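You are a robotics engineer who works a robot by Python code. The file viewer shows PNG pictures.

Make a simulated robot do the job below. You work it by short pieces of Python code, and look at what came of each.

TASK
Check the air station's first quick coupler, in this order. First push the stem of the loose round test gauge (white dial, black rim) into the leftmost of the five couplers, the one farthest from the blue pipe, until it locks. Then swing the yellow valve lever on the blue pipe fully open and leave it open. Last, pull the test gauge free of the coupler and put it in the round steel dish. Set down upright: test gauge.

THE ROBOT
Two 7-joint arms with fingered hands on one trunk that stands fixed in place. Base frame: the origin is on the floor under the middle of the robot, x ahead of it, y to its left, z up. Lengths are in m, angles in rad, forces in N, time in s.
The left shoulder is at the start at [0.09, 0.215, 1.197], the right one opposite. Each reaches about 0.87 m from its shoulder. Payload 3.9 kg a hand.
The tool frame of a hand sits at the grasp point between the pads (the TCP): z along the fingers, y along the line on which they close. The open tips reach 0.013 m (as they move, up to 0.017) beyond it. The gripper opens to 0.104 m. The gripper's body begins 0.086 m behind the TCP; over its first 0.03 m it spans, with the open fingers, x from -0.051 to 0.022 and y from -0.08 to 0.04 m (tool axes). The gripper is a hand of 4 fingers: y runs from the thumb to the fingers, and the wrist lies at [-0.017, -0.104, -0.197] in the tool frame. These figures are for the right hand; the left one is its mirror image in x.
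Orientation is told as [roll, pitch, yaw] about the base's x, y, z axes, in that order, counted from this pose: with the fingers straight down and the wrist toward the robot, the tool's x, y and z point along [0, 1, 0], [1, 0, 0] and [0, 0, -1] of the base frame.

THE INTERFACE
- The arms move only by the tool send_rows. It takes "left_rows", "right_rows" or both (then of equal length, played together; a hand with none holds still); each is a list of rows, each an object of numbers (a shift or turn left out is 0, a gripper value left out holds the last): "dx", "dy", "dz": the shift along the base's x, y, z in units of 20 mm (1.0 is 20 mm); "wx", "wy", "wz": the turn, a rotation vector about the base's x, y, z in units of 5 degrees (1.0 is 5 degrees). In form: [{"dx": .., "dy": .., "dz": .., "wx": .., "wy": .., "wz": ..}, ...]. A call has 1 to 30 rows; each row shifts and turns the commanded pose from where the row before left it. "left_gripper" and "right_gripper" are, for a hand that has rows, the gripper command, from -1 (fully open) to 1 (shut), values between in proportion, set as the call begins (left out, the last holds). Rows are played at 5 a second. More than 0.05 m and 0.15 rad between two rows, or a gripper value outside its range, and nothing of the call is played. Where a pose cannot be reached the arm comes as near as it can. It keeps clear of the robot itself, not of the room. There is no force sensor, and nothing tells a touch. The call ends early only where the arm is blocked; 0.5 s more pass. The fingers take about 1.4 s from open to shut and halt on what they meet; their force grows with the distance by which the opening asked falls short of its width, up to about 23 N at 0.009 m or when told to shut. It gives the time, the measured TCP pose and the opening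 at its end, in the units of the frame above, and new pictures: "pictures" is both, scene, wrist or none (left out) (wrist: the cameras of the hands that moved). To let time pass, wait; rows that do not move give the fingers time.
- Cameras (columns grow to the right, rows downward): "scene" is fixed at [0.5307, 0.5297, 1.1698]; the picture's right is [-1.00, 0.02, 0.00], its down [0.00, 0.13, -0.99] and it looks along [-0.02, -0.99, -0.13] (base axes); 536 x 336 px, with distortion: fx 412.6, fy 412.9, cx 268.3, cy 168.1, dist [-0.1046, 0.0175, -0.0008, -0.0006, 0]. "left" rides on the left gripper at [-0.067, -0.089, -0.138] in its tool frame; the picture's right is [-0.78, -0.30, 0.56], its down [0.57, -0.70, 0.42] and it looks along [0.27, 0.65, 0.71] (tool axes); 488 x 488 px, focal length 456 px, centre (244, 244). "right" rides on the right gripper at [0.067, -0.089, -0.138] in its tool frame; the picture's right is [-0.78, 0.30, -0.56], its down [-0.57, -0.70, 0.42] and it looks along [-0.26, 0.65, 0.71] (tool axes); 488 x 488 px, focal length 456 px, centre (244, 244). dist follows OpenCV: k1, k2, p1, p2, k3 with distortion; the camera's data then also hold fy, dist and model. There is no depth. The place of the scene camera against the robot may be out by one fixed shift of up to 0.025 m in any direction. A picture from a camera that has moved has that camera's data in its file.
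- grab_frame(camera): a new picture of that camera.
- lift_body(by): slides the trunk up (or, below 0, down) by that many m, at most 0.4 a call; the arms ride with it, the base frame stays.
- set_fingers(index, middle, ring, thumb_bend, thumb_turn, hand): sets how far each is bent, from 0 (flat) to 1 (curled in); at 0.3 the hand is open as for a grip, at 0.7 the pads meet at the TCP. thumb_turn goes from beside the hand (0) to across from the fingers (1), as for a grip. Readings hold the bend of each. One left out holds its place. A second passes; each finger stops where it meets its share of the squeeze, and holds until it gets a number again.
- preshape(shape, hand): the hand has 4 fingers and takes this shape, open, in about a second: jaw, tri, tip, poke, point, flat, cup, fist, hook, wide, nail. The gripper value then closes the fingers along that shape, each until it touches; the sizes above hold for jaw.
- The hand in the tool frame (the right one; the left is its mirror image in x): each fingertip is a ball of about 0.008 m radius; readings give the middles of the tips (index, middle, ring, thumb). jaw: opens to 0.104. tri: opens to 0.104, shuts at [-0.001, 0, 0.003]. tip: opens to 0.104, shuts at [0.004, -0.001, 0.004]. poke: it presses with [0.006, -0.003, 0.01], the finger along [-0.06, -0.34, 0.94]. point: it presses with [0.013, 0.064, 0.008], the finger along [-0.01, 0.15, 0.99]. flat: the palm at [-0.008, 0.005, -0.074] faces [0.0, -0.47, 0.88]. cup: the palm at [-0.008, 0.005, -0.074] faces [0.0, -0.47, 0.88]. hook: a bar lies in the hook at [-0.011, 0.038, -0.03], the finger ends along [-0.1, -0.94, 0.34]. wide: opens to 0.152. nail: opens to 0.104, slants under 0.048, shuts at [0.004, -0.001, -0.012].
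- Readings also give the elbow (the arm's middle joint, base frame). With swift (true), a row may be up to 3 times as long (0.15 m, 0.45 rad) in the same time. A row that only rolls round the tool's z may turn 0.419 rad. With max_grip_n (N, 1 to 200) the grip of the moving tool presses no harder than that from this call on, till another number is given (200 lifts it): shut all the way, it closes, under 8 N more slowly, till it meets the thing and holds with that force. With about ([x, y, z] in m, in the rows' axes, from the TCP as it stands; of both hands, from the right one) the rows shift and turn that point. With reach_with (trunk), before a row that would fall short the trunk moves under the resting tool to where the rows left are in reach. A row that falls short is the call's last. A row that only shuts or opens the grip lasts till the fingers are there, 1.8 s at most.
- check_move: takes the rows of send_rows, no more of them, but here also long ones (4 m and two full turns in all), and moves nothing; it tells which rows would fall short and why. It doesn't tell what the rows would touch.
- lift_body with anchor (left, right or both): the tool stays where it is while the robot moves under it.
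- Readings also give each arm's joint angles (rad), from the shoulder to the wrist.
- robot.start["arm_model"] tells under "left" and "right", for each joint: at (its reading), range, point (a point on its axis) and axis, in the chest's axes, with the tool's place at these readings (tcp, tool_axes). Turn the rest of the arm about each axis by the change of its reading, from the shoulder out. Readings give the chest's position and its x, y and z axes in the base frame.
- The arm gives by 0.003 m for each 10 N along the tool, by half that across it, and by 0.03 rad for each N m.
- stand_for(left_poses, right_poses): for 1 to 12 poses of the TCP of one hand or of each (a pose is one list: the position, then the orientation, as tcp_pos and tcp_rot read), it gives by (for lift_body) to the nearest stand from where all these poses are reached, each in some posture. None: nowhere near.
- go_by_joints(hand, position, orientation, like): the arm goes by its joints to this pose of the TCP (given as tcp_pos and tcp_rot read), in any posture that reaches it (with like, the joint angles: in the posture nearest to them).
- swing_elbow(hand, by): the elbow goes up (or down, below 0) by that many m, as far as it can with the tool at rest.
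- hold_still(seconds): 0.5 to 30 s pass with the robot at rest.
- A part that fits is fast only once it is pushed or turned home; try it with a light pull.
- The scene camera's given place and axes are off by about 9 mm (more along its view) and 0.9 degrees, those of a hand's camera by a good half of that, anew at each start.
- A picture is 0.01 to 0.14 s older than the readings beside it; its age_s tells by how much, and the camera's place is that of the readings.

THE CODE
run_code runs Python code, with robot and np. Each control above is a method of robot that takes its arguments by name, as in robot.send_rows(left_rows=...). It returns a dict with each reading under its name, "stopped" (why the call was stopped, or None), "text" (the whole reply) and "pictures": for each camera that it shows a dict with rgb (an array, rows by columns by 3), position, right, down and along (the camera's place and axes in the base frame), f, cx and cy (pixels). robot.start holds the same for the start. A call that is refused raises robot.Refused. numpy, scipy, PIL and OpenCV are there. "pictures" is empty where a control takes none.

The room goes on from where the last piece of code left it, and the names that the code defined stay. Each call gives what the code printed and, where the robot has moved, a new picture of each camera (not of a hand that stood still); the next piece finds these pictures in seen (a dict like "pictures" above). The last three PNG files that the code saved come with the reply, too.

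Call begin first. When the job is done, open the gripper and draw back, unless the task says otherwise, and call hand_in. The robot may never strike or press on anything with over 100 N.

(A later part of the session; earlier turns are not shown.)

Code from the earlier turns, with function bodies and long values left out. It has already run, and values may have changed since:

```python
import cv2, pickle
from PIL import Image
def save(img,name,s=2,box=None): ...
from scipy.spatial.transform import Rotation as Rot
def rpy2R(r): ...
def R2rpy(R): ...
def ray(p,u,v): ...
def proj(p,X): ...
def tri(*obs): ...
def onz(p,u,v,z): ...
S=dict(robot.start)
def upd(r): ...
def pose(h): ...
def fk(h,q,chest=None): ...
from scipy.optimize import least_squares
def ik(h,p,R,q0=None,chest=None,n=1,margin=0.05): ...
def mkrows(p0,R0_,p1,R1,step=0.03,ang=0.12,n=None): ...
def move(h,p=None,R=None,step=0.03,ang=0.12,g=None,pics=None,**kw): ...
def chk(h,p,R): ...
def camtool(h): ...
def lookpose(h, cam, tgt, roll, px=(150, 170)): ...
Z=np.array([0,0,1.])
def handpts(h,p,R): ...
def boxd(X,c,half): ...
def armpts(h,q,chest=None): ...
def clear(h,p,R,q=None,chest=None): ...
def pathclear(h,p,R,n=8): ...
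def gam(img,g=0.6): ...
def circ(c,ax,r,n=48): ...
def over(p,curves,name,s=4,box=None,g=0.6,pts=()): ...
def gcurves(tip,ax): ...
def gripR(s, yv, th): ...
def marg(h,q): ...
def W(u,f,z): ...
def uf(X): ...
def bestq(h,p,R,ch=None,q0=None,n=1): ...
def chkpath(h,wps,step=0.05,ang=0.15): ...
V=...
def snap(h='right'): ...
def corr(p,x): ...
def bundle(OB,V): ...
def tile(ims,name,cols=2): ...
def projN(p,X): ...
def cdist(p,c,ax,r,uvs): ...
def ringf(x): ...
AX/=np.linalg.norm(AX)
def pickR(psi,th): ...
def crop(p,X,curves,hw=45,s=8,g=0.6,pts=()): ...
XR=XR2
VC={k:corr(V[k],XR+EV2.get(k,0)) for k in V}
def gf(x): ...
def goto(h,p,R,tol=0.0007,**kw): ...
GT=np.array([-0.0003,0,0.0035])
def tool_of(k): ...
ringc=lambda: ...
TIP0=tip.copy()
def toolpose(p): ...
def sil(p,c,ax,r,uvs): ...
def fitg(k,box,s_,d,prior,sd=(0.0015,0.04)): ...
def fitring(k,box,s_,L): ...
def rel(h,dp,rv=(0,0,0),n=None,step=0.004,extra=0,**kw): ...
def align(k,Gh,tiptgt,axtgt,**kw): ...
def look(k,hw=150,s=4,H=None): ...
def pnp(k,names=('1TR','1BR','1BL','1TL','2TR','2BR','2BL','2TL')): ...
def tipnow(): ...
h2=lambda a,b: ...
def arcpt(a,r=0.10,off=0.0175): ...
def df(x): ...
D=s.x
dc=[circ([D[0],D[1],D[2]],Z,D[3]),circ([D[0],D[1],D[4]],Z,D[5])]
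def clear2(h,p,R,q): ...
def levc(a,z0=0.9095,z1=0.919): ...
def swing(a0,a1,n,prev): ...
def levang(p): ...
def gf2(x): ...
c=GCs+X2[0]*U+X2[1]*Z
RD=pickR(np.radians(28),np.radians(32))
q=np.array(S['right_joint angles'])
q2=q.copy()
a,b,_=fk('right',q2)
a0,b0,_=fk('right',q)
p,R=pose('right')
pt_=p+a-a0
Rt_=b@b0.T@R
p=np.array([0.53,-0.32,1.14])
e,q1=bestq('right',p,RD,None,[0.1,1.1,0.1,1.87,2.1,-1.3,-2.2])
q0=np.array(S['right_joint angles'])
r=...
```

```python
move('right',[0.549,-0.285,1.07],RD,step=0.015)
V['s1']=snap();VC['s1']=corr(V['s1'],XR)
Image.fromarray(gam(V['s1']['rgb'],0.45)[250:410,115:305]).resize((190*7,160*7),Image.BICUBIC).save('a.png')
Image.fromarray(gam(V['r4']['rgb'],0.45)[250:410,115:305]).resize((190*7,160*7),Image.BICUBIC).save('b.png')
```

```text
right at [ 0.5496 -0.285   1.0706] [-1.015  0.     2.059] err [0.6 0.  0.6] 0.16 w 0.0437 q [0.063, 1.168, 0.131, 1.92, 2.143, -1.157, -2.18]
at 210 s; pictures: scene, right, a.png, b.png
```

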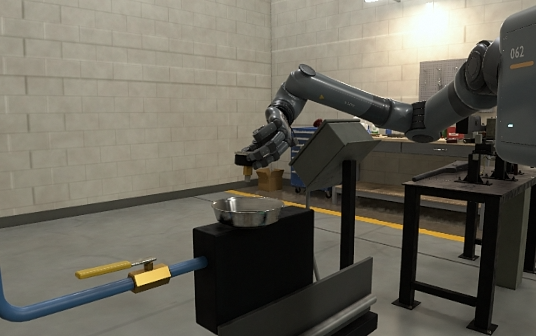

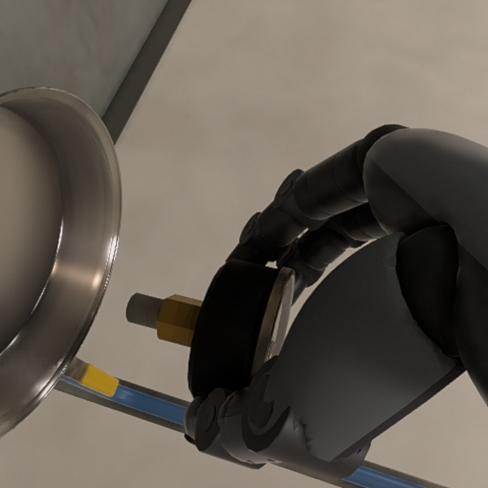

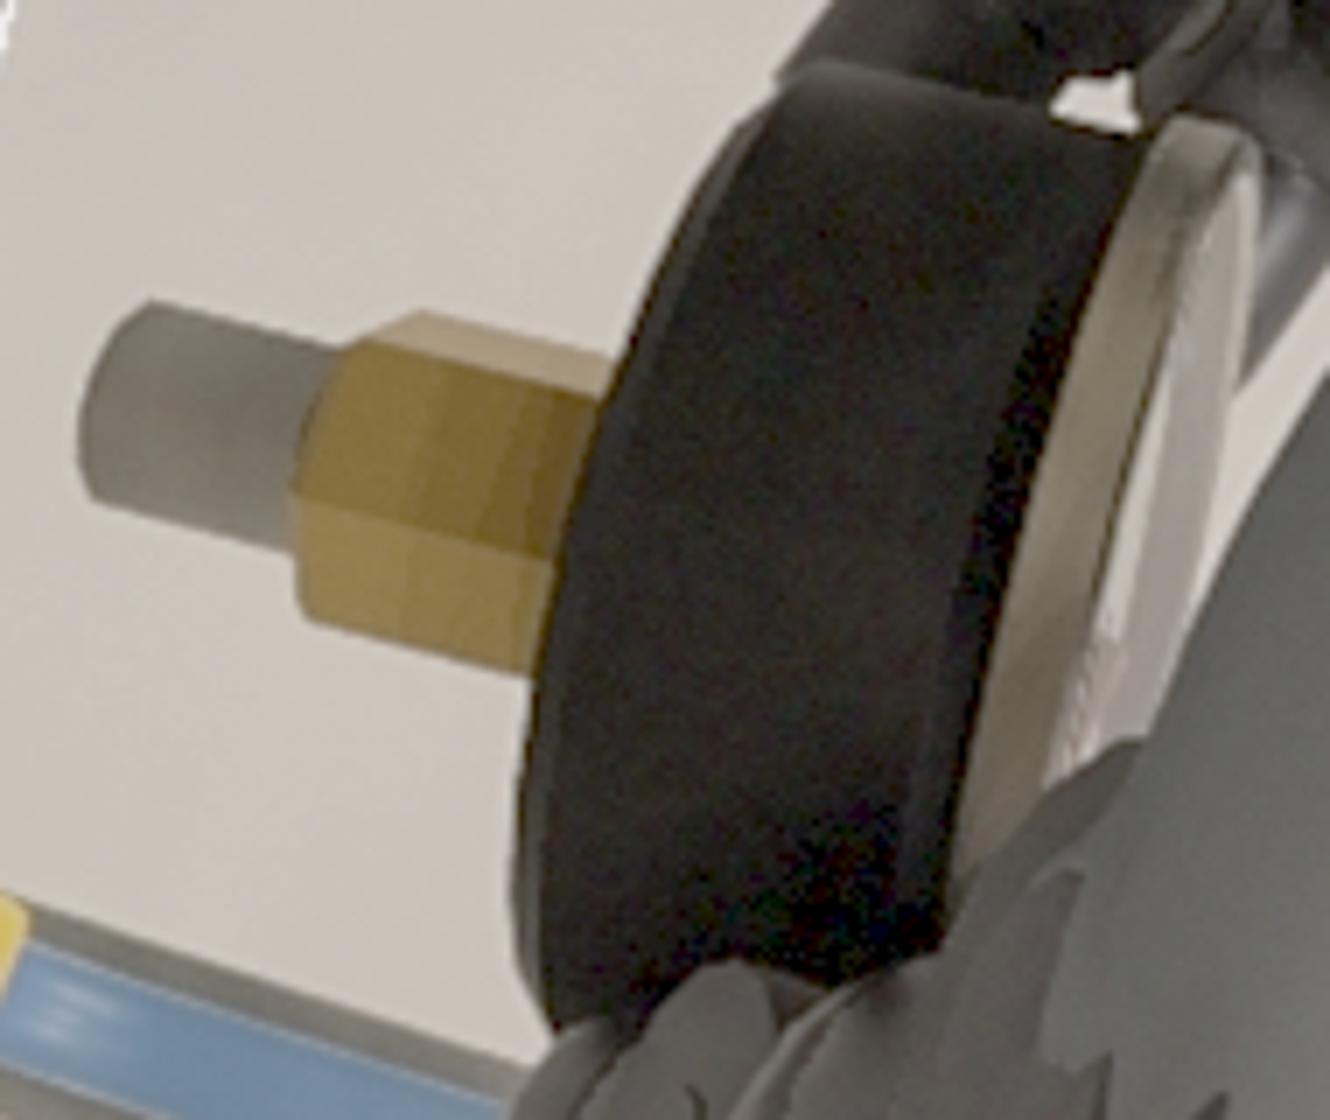

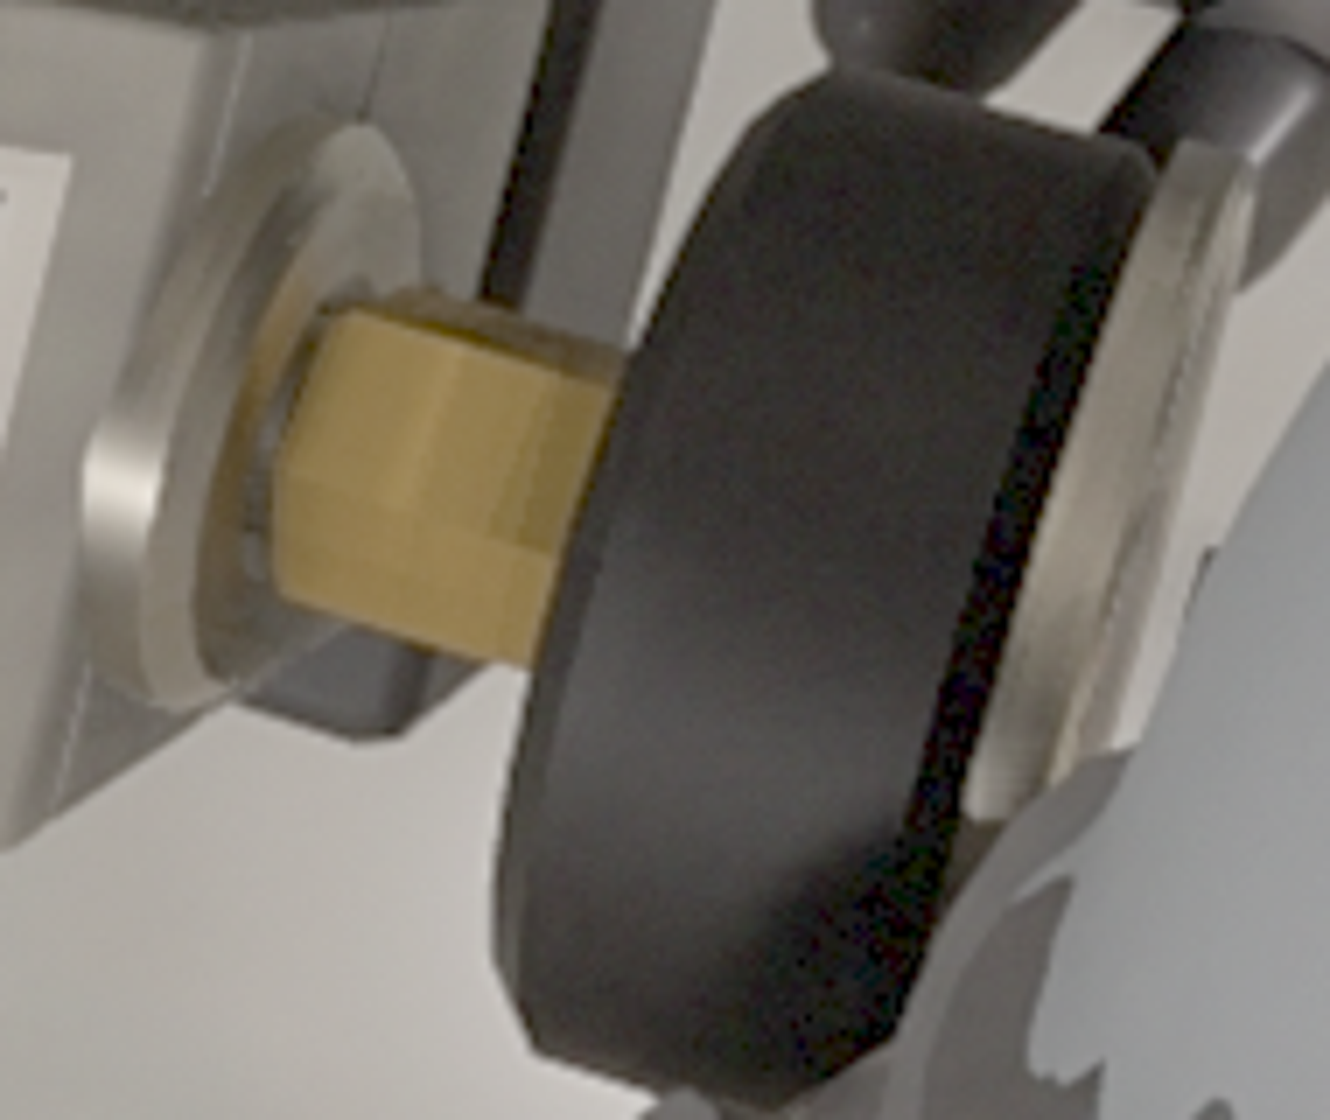

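```python
REF={'r4':((115,250),7,{'cb':[(825,72),(755,125),(695,225),(635,345),(527,665),(495,850),(497,970)],'ct':[(1178,142),(1120,290),(1040,530),(965,790)],'bz':[(1255,185),(1222,340),(1180,500),(1118,735)],'case':[(870,70),(1095,133),(540,1055),(660,1092)]}),
'g2':((115,255),6,{'stem':[(130,222),(295,276),(80,388),(245,447)],'tip':[(100,250),(75,310),(68,350)],'cb':[(680,110),(625,195),(560,320),(478,585),(443,740),(445,840)],'ct':[(1025,140),(975,275),(920,460),(858,685)],'bz':[(1085,165),(1045,300),(1003,450),(960,600)],'case':[(780,78),(920,120),(480,905),(640,950)]})}
def fitaxis(k,box,s_,d):
    data=dict(REF);data[k]=(box,s_,d);ks=list(data)
    known={'r4':(c,AX),'g2':(TIP0+Z*0.0455,Z)}
    pt,Rt=toolpose(V[k]);a0=Rt@np.array([-np.cos(0.6),0,-np.sin(0.6)]);known[k]=(pt+Rt@GT,a0)
    def f(x):
        m=dict(cb=x[0:2],ct=x[2:4],bz=x[4:6],tip=(x[6],x[7]));r=[];pri=[(x[:8]-[-0.0102,0.0264,0.0103,0.0278,0.0158,0.0269,-0.0458,0.006])/0.001]
        for i,kk in enumerate(ks):
            b,ss,dd=data[kk];y=x[8+6*i:14+6*i];cc=known[kk][0]+y[:3];ax=Rot.from_rotvec(y[3:]).apply(known[kk][1])
            pri+=[y[:3]/0.003,y[3:]/(0.2 if kk==k else 0.005)]
            for n,pts in dd.items():
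                uv=np.array(pts)/ss+b-0.5
                if n=='case':r.append(sil(VC[kk],cc,ax,0.0278,uv))
                elif n=='stem':r.append(sil(VC[kk],cc-ax*0.04,ax,x[7],uv))
                else:r.append(cdist(VC[kk],cc+ax*m[n][0],ax,m[n][1],uv))
            if kk==k:f.out=(cc,ax,cc+ax*x[6])
        f.n=sum(len(a) for a in r)
        return np.r_[np.concatenate(r)/0.5,np.concatenate(pri)]
    s=least_squares(f,np.r_[-0.0102,0.0264,0.0103,0.0278,0.0158,0.0269,-0.0458,0.006,np.zeros(18)],x_scale=0.001,loss='soft_l1',f_scale=2);f(s.x)
    print('model',s.x[:8],'rms',np.sqrt(np.mean(s.fun[:f.n]**2))*.5,'ref turns',np.degrees(s.x[11:14]),np.degrees(s.x[17:20]))
    cc,ax,tp=f.out;print('centre(tool)',Rt.T@(cc-pt),'axis(tool)',Rt.T@ax,'axis(world)',ax,'tilt',np.degrees(np.arccos(ax[2])),'tip',tp)
    Rg=Rot.align_vectors([Rt.T@ax],[Z])[0].as_matrix();return (Rt.T@(tp-pt),Rg)
Gs=fitaxis('s1',(115,250),7,{'stem':[(155,301),(340,348),(100,500),(290,552)],'tip':[(120,325),(88,380),(78,440)],'cb':[(760,110),(705,180),(660,275),(615,370),(532,680),(512,860),(520,970)],'ct':[(1165,122),(1100,255),(1020,520),(965,790),(950,890)],'bz':[(1260,170),(1250,300),(1222,470),(1185,625),(1152,725)],'case':[(860,65),(1055,116),(1125,134)]})
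```

```text
model [-0.0106  0.0259  0.011   0.0296  0.015   0.0281 -0.0452  0.0058] rms 0.6576960769552023 ref turns [-0.1059 -0.1082 -0.5475] [ 0.2078 -0.1381  0.    ]
centre(tool) [ 0.001  -0.0005  0.0014] axis(tool) [-0.8085  0.0041 -0.5885] axis(world) [-0.0668 -0.0295  0.9973] tilt 4.1885277399068945 tip [ 0.5526 -0.2842  1.0231]
at 210 s; pictures: none, as the robot has not moved
```

```python
align('s1',Gs,np.array([D[0],D[1],1.015]),Z)
rel('right',-Z*0.052,step=0.006)
V['s2']=snap();VC['s2']=corr(V['s2'],XR);pt,Rt=toolpose(V['s2']);print(pt+Rt@Gs[0],Rt@Gs[1][:,2],S['right_joint angles'],S['right_fingertips'])
Image.fromarray(gam(V['s2']['rgb'],0.45)[250:410,115:305]).resize((190*7,160*7),Image.BICUBIC).save('a.png')
save(gam(robot.grab_frame(camera='scene')['pictures']['scene']['rgb'],0.7),'b.png',8,(195,140,325,240))
```

```text
shift [ 0.003  -0.0003 -0.0079] turn [-1.6891  3.8329  0.    ]
[ 0.551  -0.2822  0.9644] [0.0065 0.0012 1.    ] [0.091, 1.129, 0.0, 1.864, 2.072, -1.15, -2.204] [[0.0102, 0.0311, 0.0041], [-0.011, 0.0298, 0.0036], [-0.0289, -0.0037, -0.0634], [-0.0003, -0.0341, 0.003]]
at 214 s; pictures: scene, right, a.png, b.png
```

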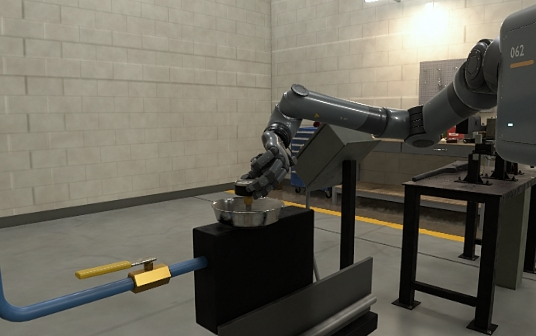

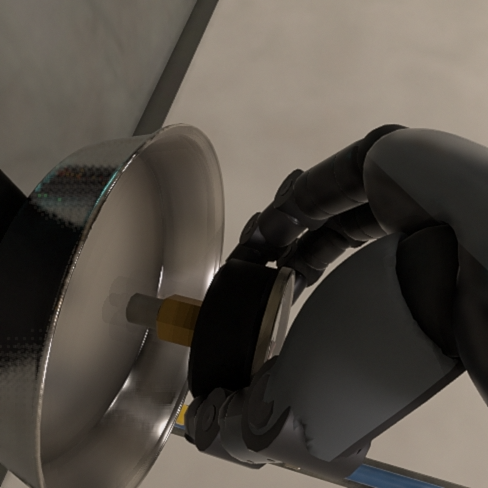

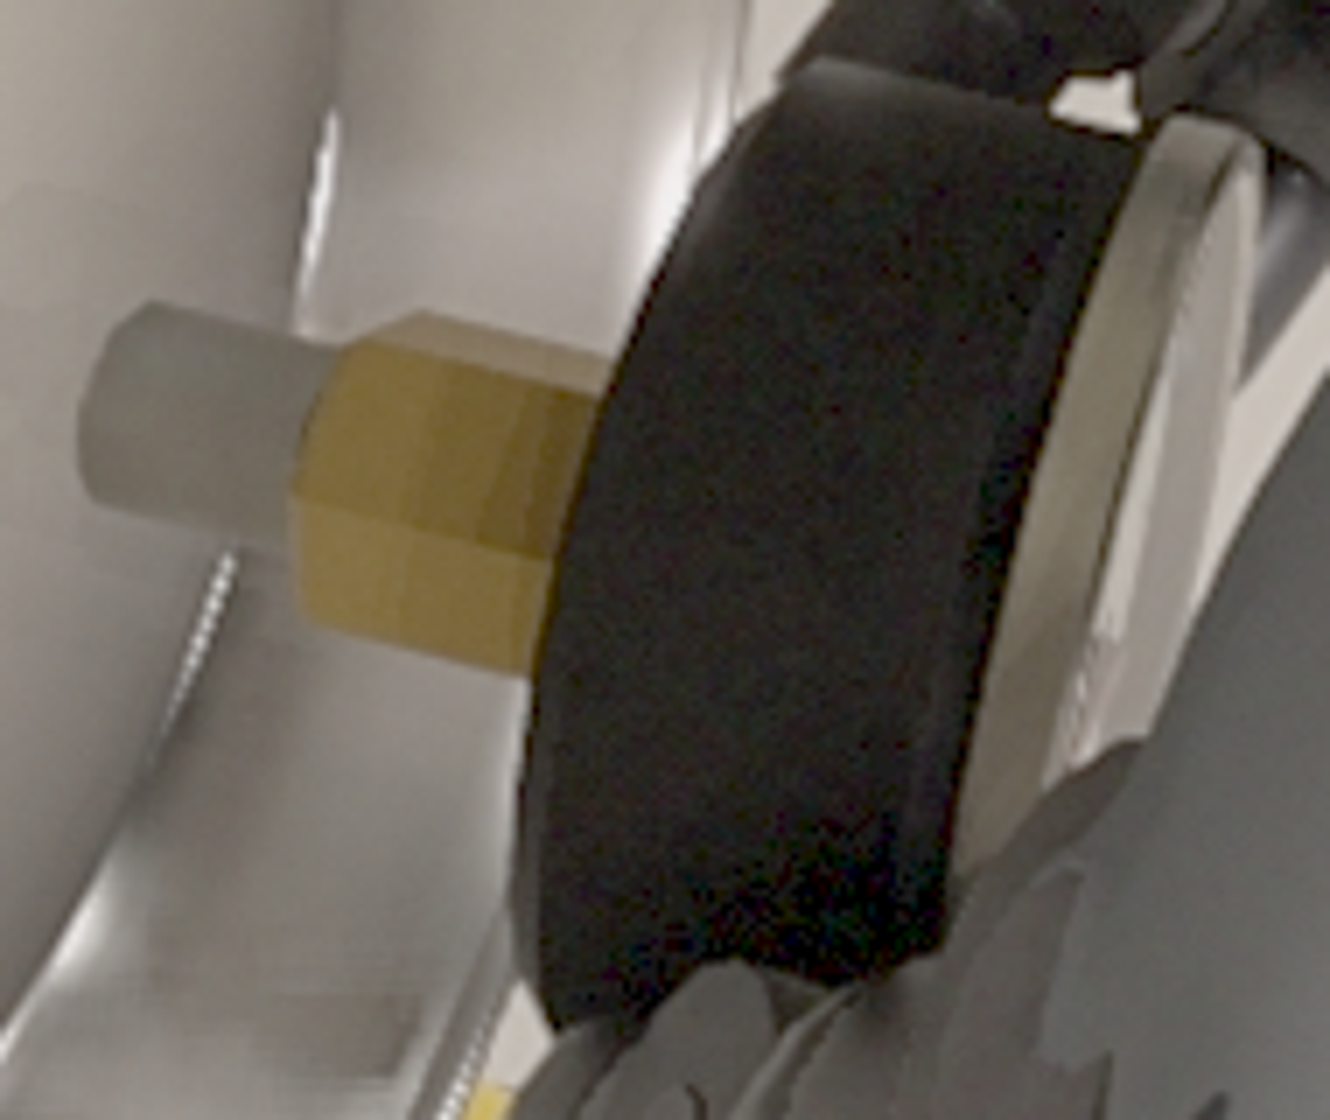

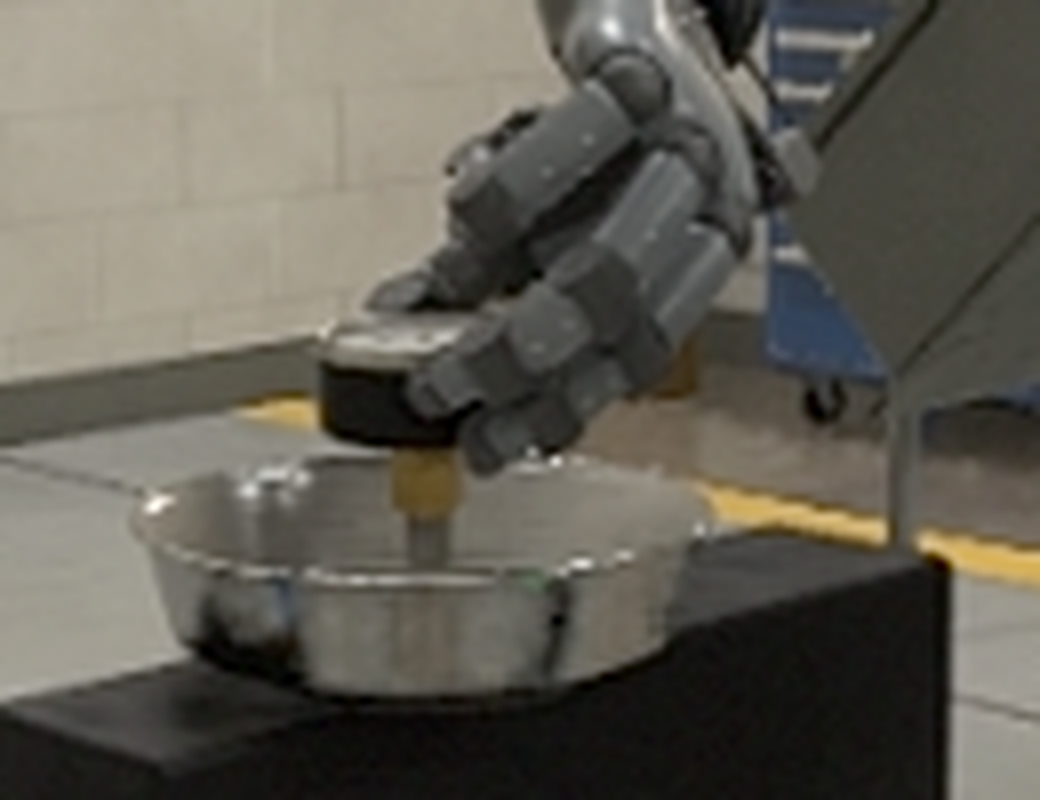

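```python
def edgecol(img,rows,c0,c1,sign):
    g=cv2.GaussianBlur(cv2.cvtColor(img,cv2.COLOR_RGB2GRAY).astype(float),(0,0),0.8);o=[]
    for r in rows:
        d=np.gradient(g[r,c0:c1])*sign;i=int(np.clip(np.argmax(d),1,len(d)-2));den=d[i-1]-2*d[i]+d[i+1]
        o.append(c0+i+(0.5*(d[i-1]-d[i+1])/den if den else 0))
    return float(np.median(o)) if False else float(np.mean(o))
def probe():
    k='tmp';V[k]=snap();pt,Rt=toolpose(V[k]);im=V[k]['rgb']
    # near rim: bright line left of the stem
    g=cv2.GaussianBlur(cv2.cvtColor(im,cv2.COLOR_RGB2GRAY).astype(float),(0,0),0.8)
    pc=projN(corr(V[k],XR),dc[0]);near=pc[(np.abs(pc[:,1]-300)<40)];c0=int(near[:,0].min())
    rim=edgecol(im,range(285,315,2),max(c0-6,0),c0+32,1)
    bez=edgecol(im,range(300,340,2),252,274,1);hexe=edgecol(im,range(305,335,2),184,205,-1)
    t=pt+Rt@Gs[0];print('tip',t.round(4),'tilt',np.degrees(Rt@Gs[1][:,2])[:2].round(2),'rim %.2f bezel %.2f hex %.2f'%(rim,bez,hexe),S['right_fingertips'][3]);return im
probe()
rel('right',-Z*0.011,step=0.003);probe()
for i in range(3):
    rel('right',-Z*0.002,n=1);probe()
```

```text
tip [ 0.551  -0.2823  0.9645] tilt [0.36 0.07] rim 59.07 bezel 258.22 hex 196.62 [-0.0003, -0.0341, 0.003]
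tip [ 0.5506 -0.2808  0.9526] tilt [0.39 0.1 ] rim 105.73 bezel 271.48 hex 196.61 [-0.0003, -0.0341, 0.003]
tip [ 0.5514 -0.2818  0.9499] tilt [0.35 0.07] rim 113.65 bezel 264.62 hex 196.63 [-0.0003, -0.0341, 0.003]
tip [ 0.5502 -0.2819  0.9489] tilt [0.27 0.01] rim 115.45 bezel 266.20 hex 198.97 [-0.0003, -0.0331, 0.0035]
tip [ 0.5502 -0.2821  0.9487] tilt [ 0.11 -0.  ] rim 116.62 bezel 262.85 hex 198.94 [-0.0003, -0.0331, 0.0035]
at 219 s; pictures: scene, right
```

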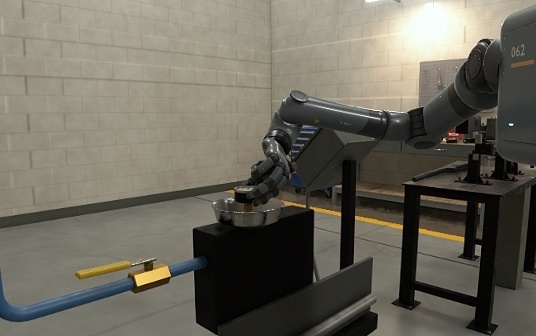

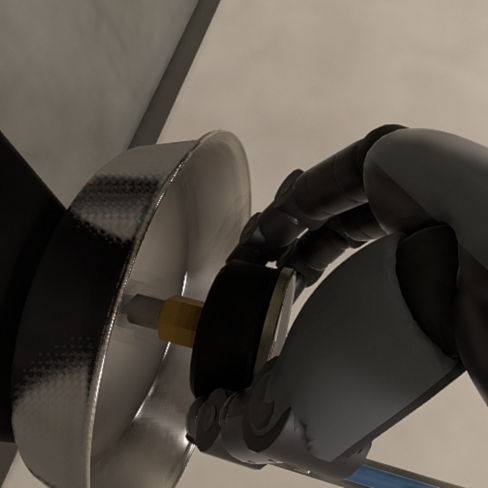

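```python
rel('right',Z*0.0025,n=2);im=probe();V['s3']=V['tmp'];VC['s3']=corr(V['s3'],XR)
Image.fromarray(gam(im,0.45)[250:410,105:305]).resize((200*7,160*7),Image.BICUBIC).save('a.png')
```

```text
tip [ 0.55   -0.2821  0.9491] tilt [0.27 0.06] rim 114.72 bezel 266.37 hex 197.32 [-0.0003, -0.0331, 0.0039]
at 220 s; pictures: scene, a.png
```

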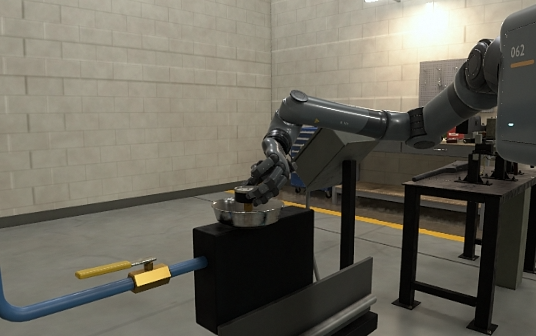

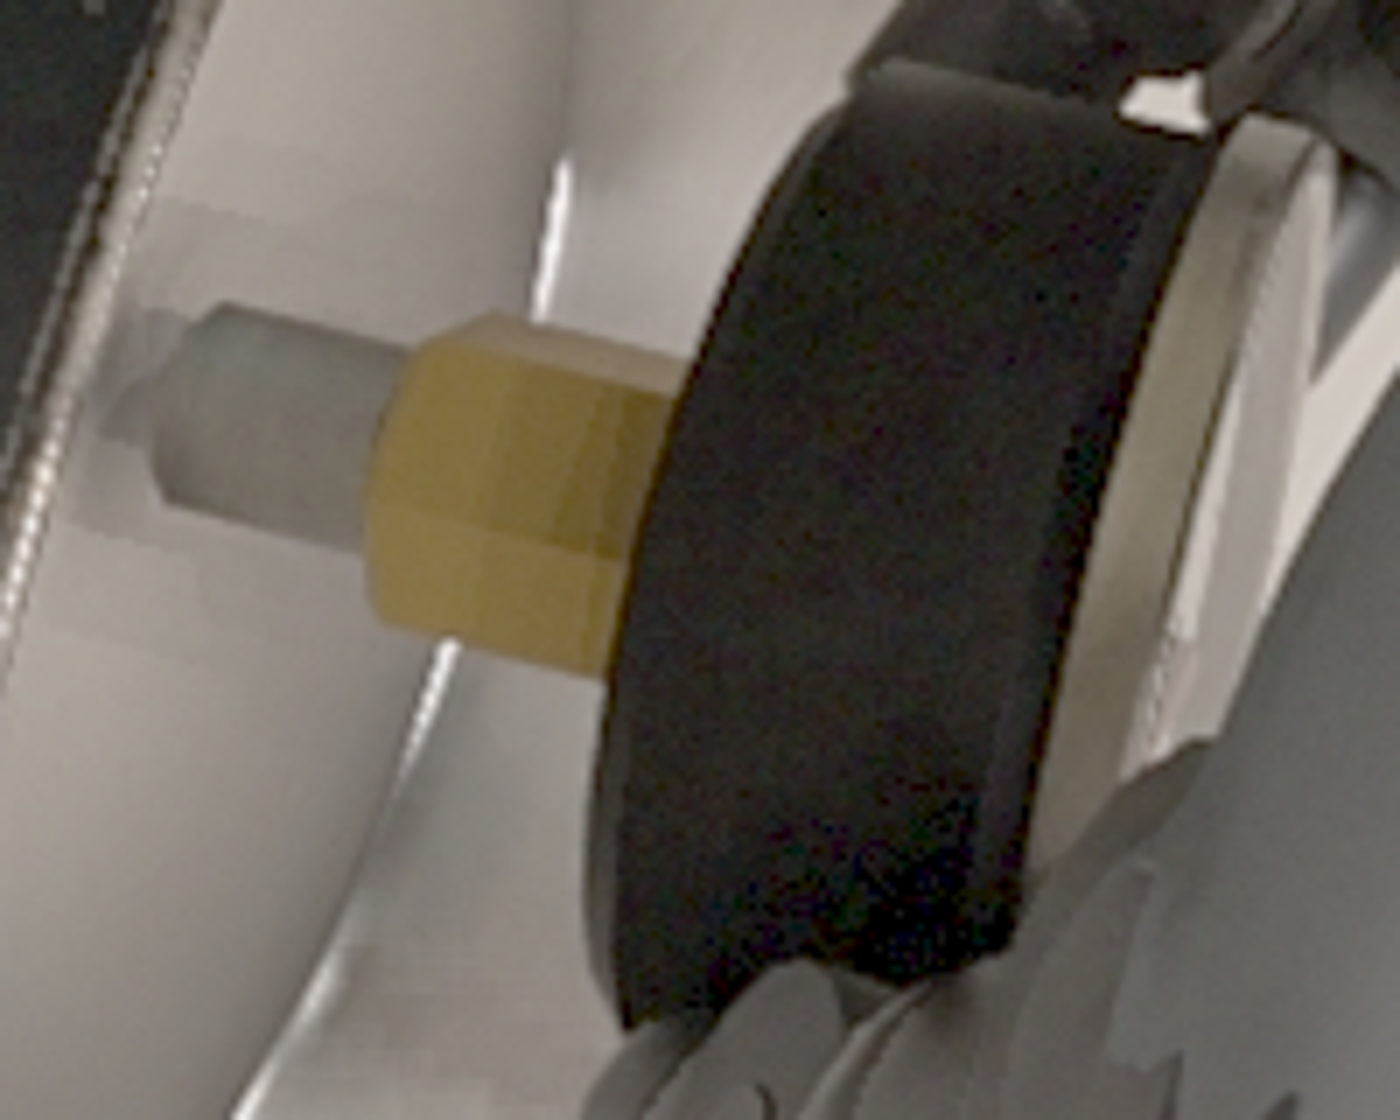

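```python
ims=[V['s3']['rgb']]
for n_ in(10,4,1.5):
    upd(robot.send_rows(right_rows=[{}]*4,right_gripper=1,max_grip_n=n_));print(n_,S['right_width'],S['right_fingertips']);ims.append(probe())
tile([Image.fromarray(gam(im,0.5)[235:435,110:310]).resize((600,600),Image.BICUBIC) for im in ims],'a.png')
```

```text
10 0.0471 [[0.0102, 0.0311, 0.0041], [-0.011, 0.0298, 0.0036], [-0.0289, -0.0037, -0.0634], [0.0017, -0.0353, 0.0026]]
tip [ 0.5498 -0.282   0.9492] tilt [0.27 0.06] rim 114.14 bezel 272.52 hex 196.77 [0.0017, -0.0353, 0.0026]
4 0.0485 [[0.01, 0.032, 0.0041], [-0.011, 0.0298, 0.0036], [-0.0305, -0.0052, -0.0637], [0.0004, -0.0354, 0.0033]]
tip [ 0.5497 -0.2822  0.9494] tilt [0.24 0.05] rim 114.83 bezel 264.44 hex 197.49 [0.0004, -0.0354, 0.0033]
1.5 0.0487 [[0.01, 0.032, 0.0041], [-0.011, 0.0298, 0.0036], [-0.0304, -0.0063, -0.0584], [0.0002, -0.0354, 0.0032]]
tip [ 0.5497 -0.2823  0.9492] tilt [0.28 0.04] rim 116.21 bezel 265.78 hex 198.23 [0.0002, -0.0354, 0.0032]
at 225 s; pictures: scene, right, a.png
```

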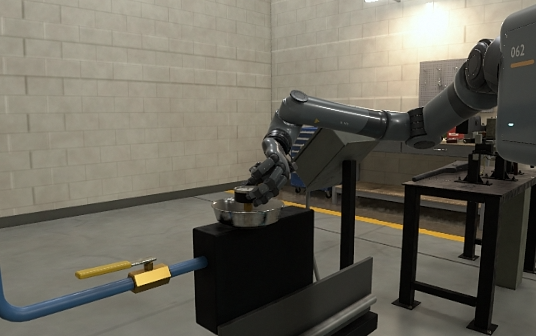

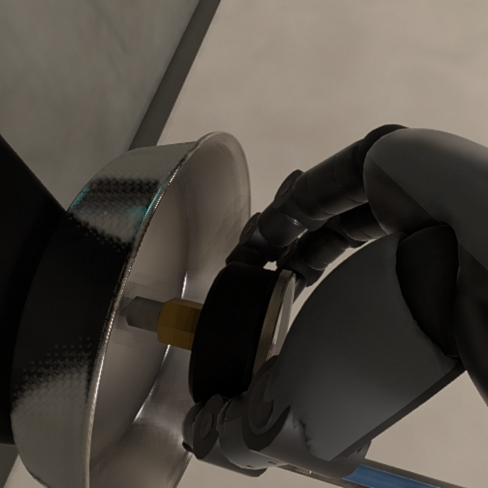

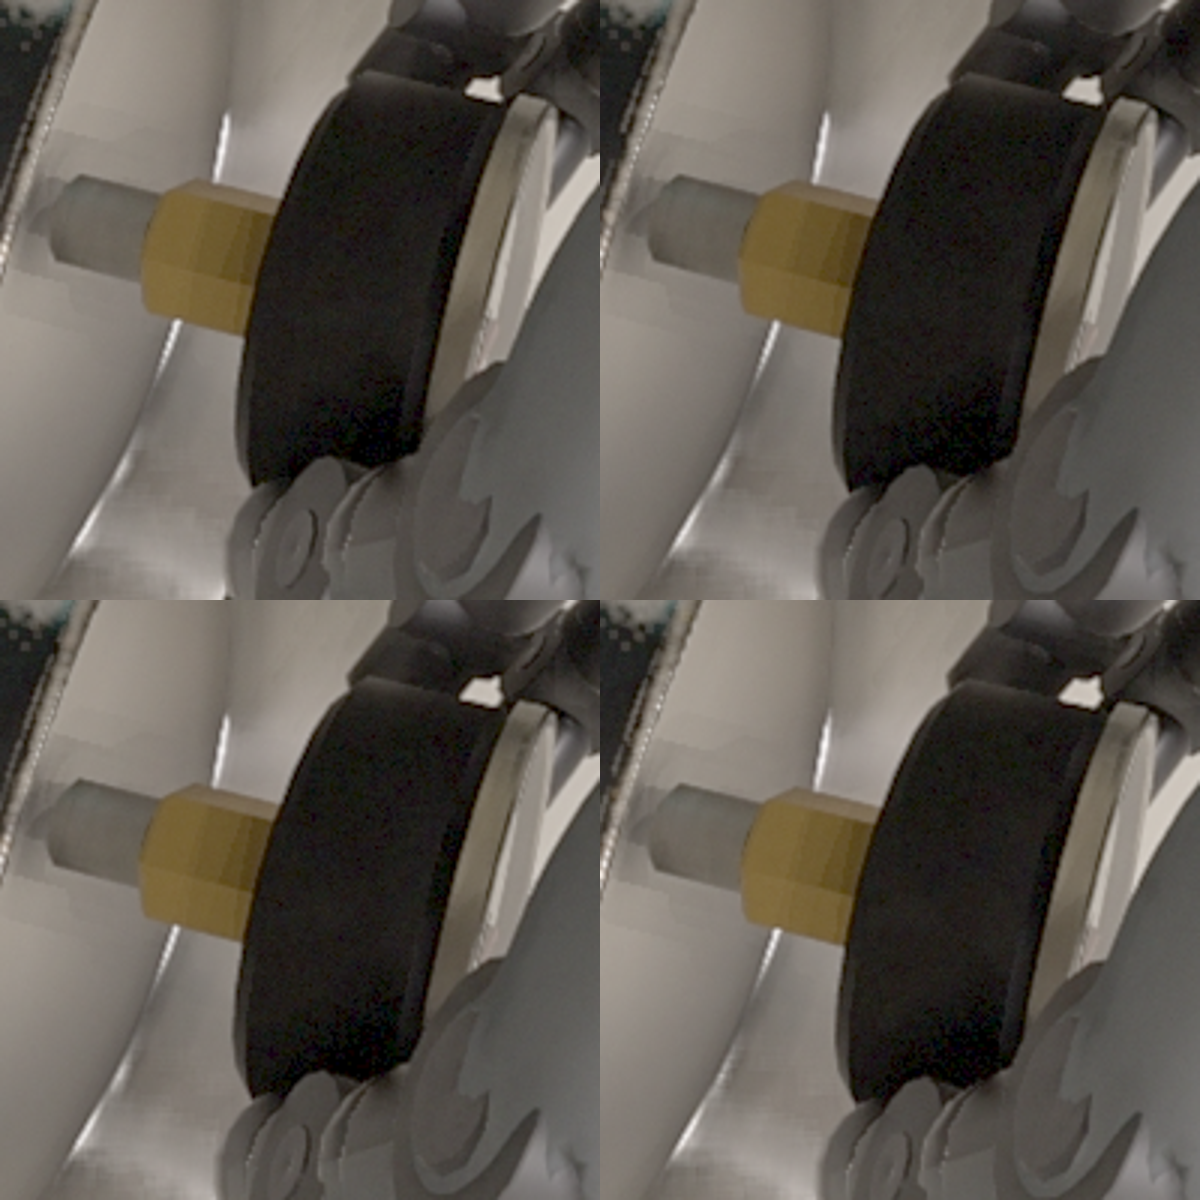

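```python
upd(robot.send_rows(right_rows=[{}]*6,right_gripper=-0.12));print(S['right_width'],S['right_fingertips']);ims=[probe()]
robot.hold_still(seconds=1.5);ims.append(probe())
tile([Image.fromarray(gam(im,0.5)[235:435,110:310]).resize((600,600),Image.BICUBIC) for im in ims],'a.png')
```

```text
0.0588 [[0.0101, 0.0368, 0.004], [-0.0099, 0.0367, 0.0044], [-0.03, -0.0078, -0.0543], [0.0011, -0.0377, 0.0026]]
tip [ 0.5496 -0.2817  0.9484] tilt [ 0.41 -0.  ] rim 120.61 bezel 267.55 hex 201.21 [0.0011, -0.0377, 0.0026]
tip [ 0.5497 -0.2817  0.9484] tilt [ 0.41 -0.  ] rim 120.68 bezel 267.62 hex 201.23 [0.0011, -0.0377, 0.0026]
at 230 s; pictures: scene, right, a.png
```

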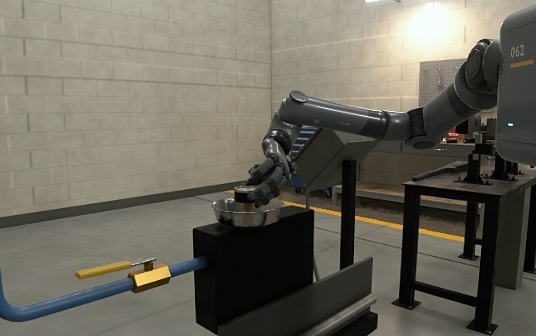

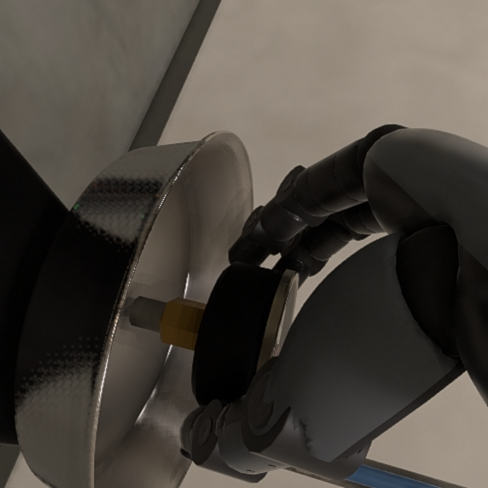

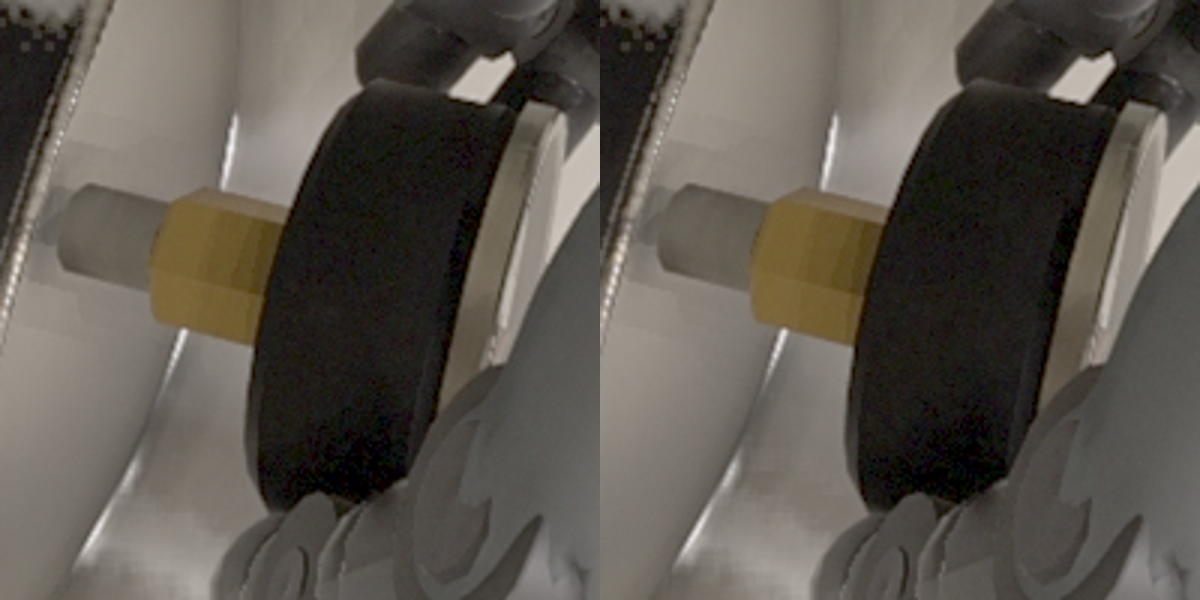

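```python
upd(robot.send_rows(right_rows=[{}]*5,right_gripper=-0.55,max_grip_n=200));print(S['right_width'],S['right_fingertips']);ims=[probe()]
zt=pose('right')[1][:,2]
rel('right',-zt*0.03,step=0.004);ims.append(snap()['rgb'])
rel('right',-zt*0.05+Z*0.02,step=0.008);V['f0']=snap();VC['f0']=corr(V['f0'],XR);print(pose('right')[0])
tile([Image.fromarray(gam(im,0.5)).resize((600,600),Image.BICUBIC) for im in ims],'a.png')
```

```text
0.0828 [[0.0111, 0.0475, 0.004], [-0.0111, 0.0482, 0.0036], [-0.03, -0.0078, -0.0543], [-0.0003, -0.0491, 0.0026]]
tip [ 0.5496 -0.2817  0.9484] tilt [ 0.41 -0.  ] rim 120.70 bezel 267.63 hex 201.36 [-0.0003, -0.0491, 0.0026]
[ 0.4957 -0.3132  1.0646]
at 237 s; pictures: scene, right, a.png
```

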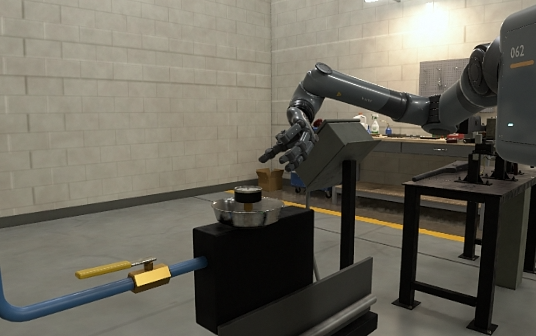

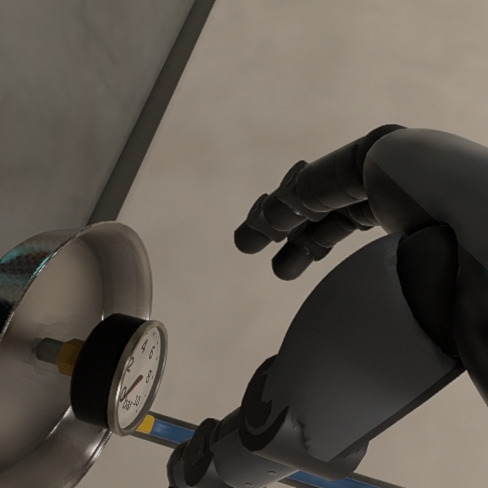

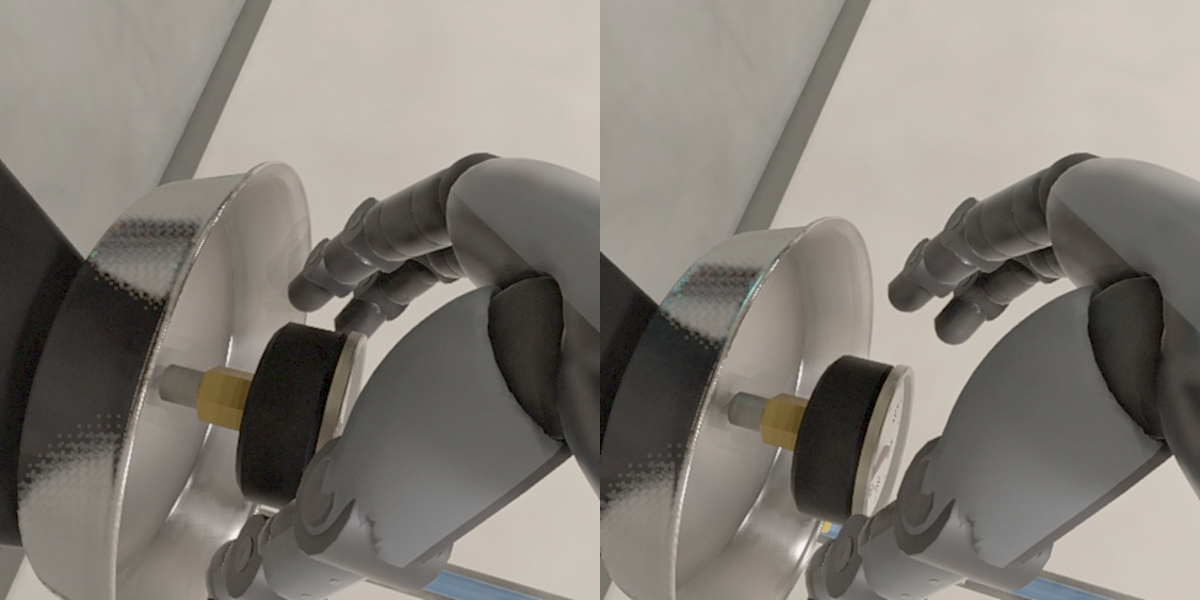

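```python
move('right',[0.44,-0.40,1.16],rpy2R(np.radians([-20,0,65])),step=0.02,ang=0.08,g=-1)
robot.hold_still(seconds=3)
V['f1']=snap();VC['f1']=corr(V['f1'],XR)
over(VC['f1'],dc+levc(np.radians(90)),'a.png',2)
save(gam(robot.grab_frame(camera='scene')['pictures']['scene']['rgb'],0.7),'b.png',5,(60,160,330,300))
```

```text
right at [ 0.4376 -0.3988  1.1594] [-0.354 -0.002  1.128] err [-2.4  1.2 -0.6] 0.48 w 0.1011 q [-0.677, 1.443, 1.004, 2.189, 1.981, -1.196, -0.88]
at 243 s; pictures: scene, right, a.png, b.png
```

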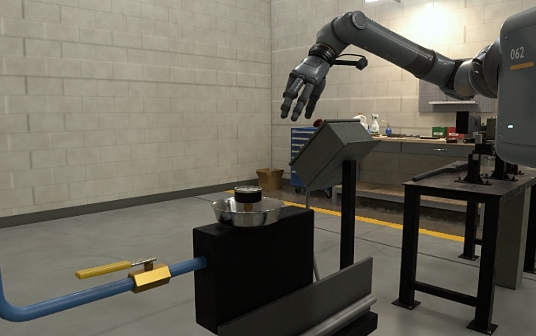

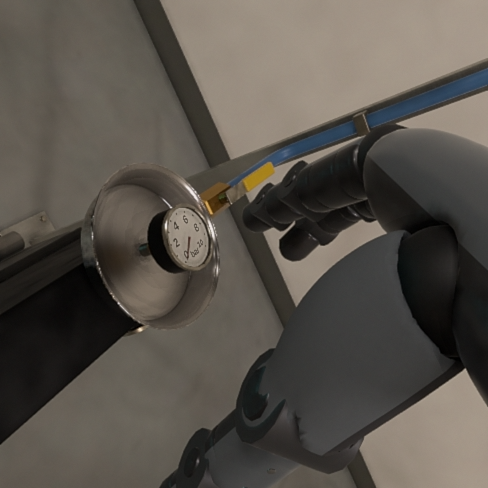

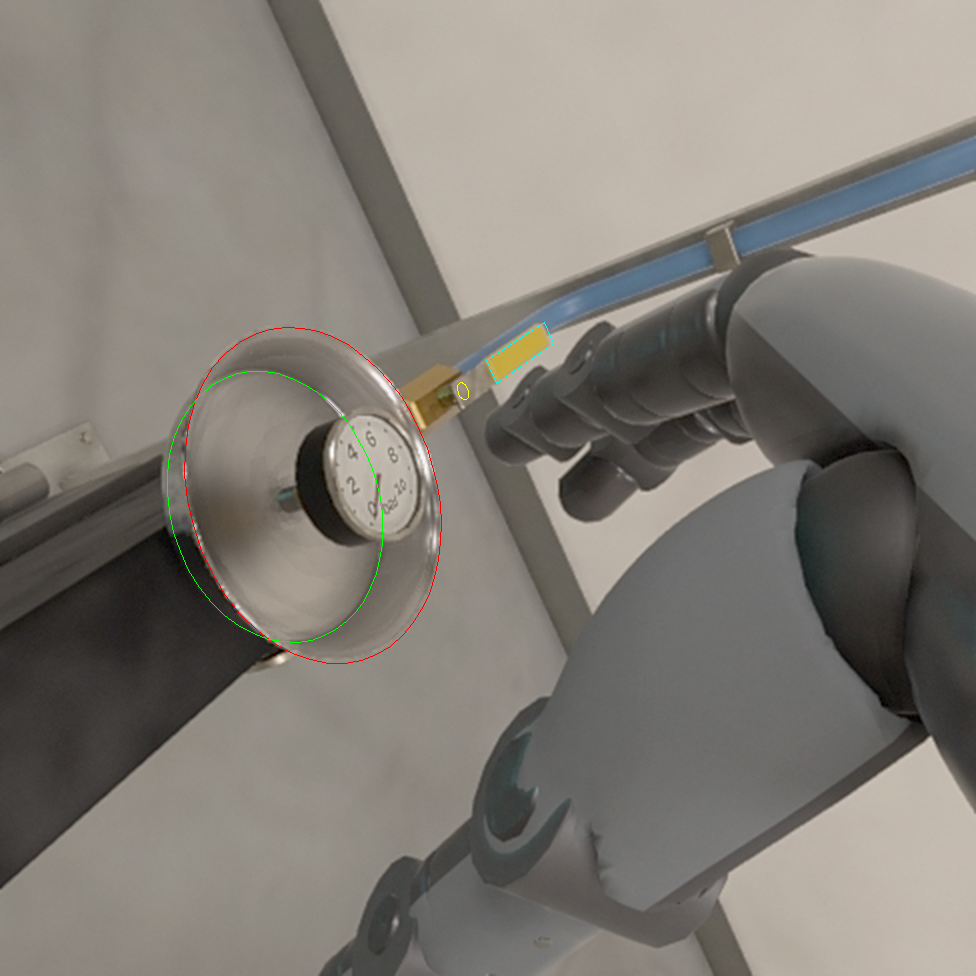

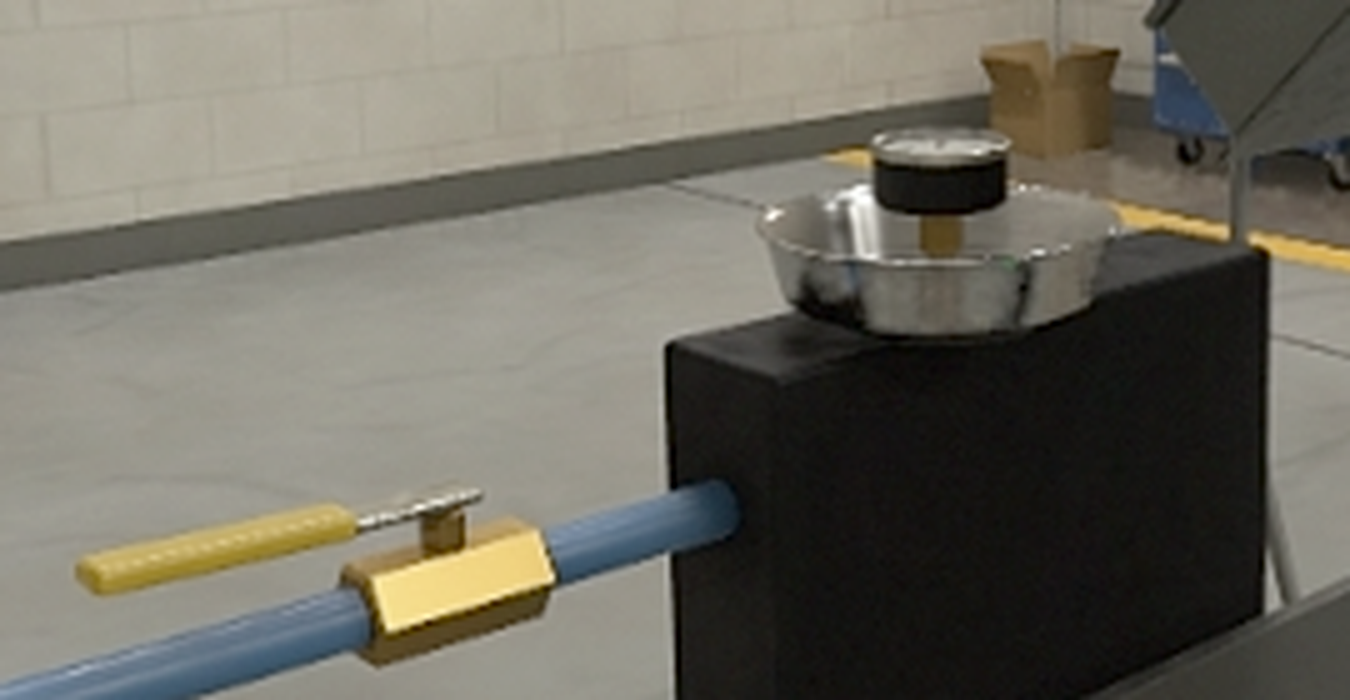

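Request:
hand_in()

```text
Handed in.
```

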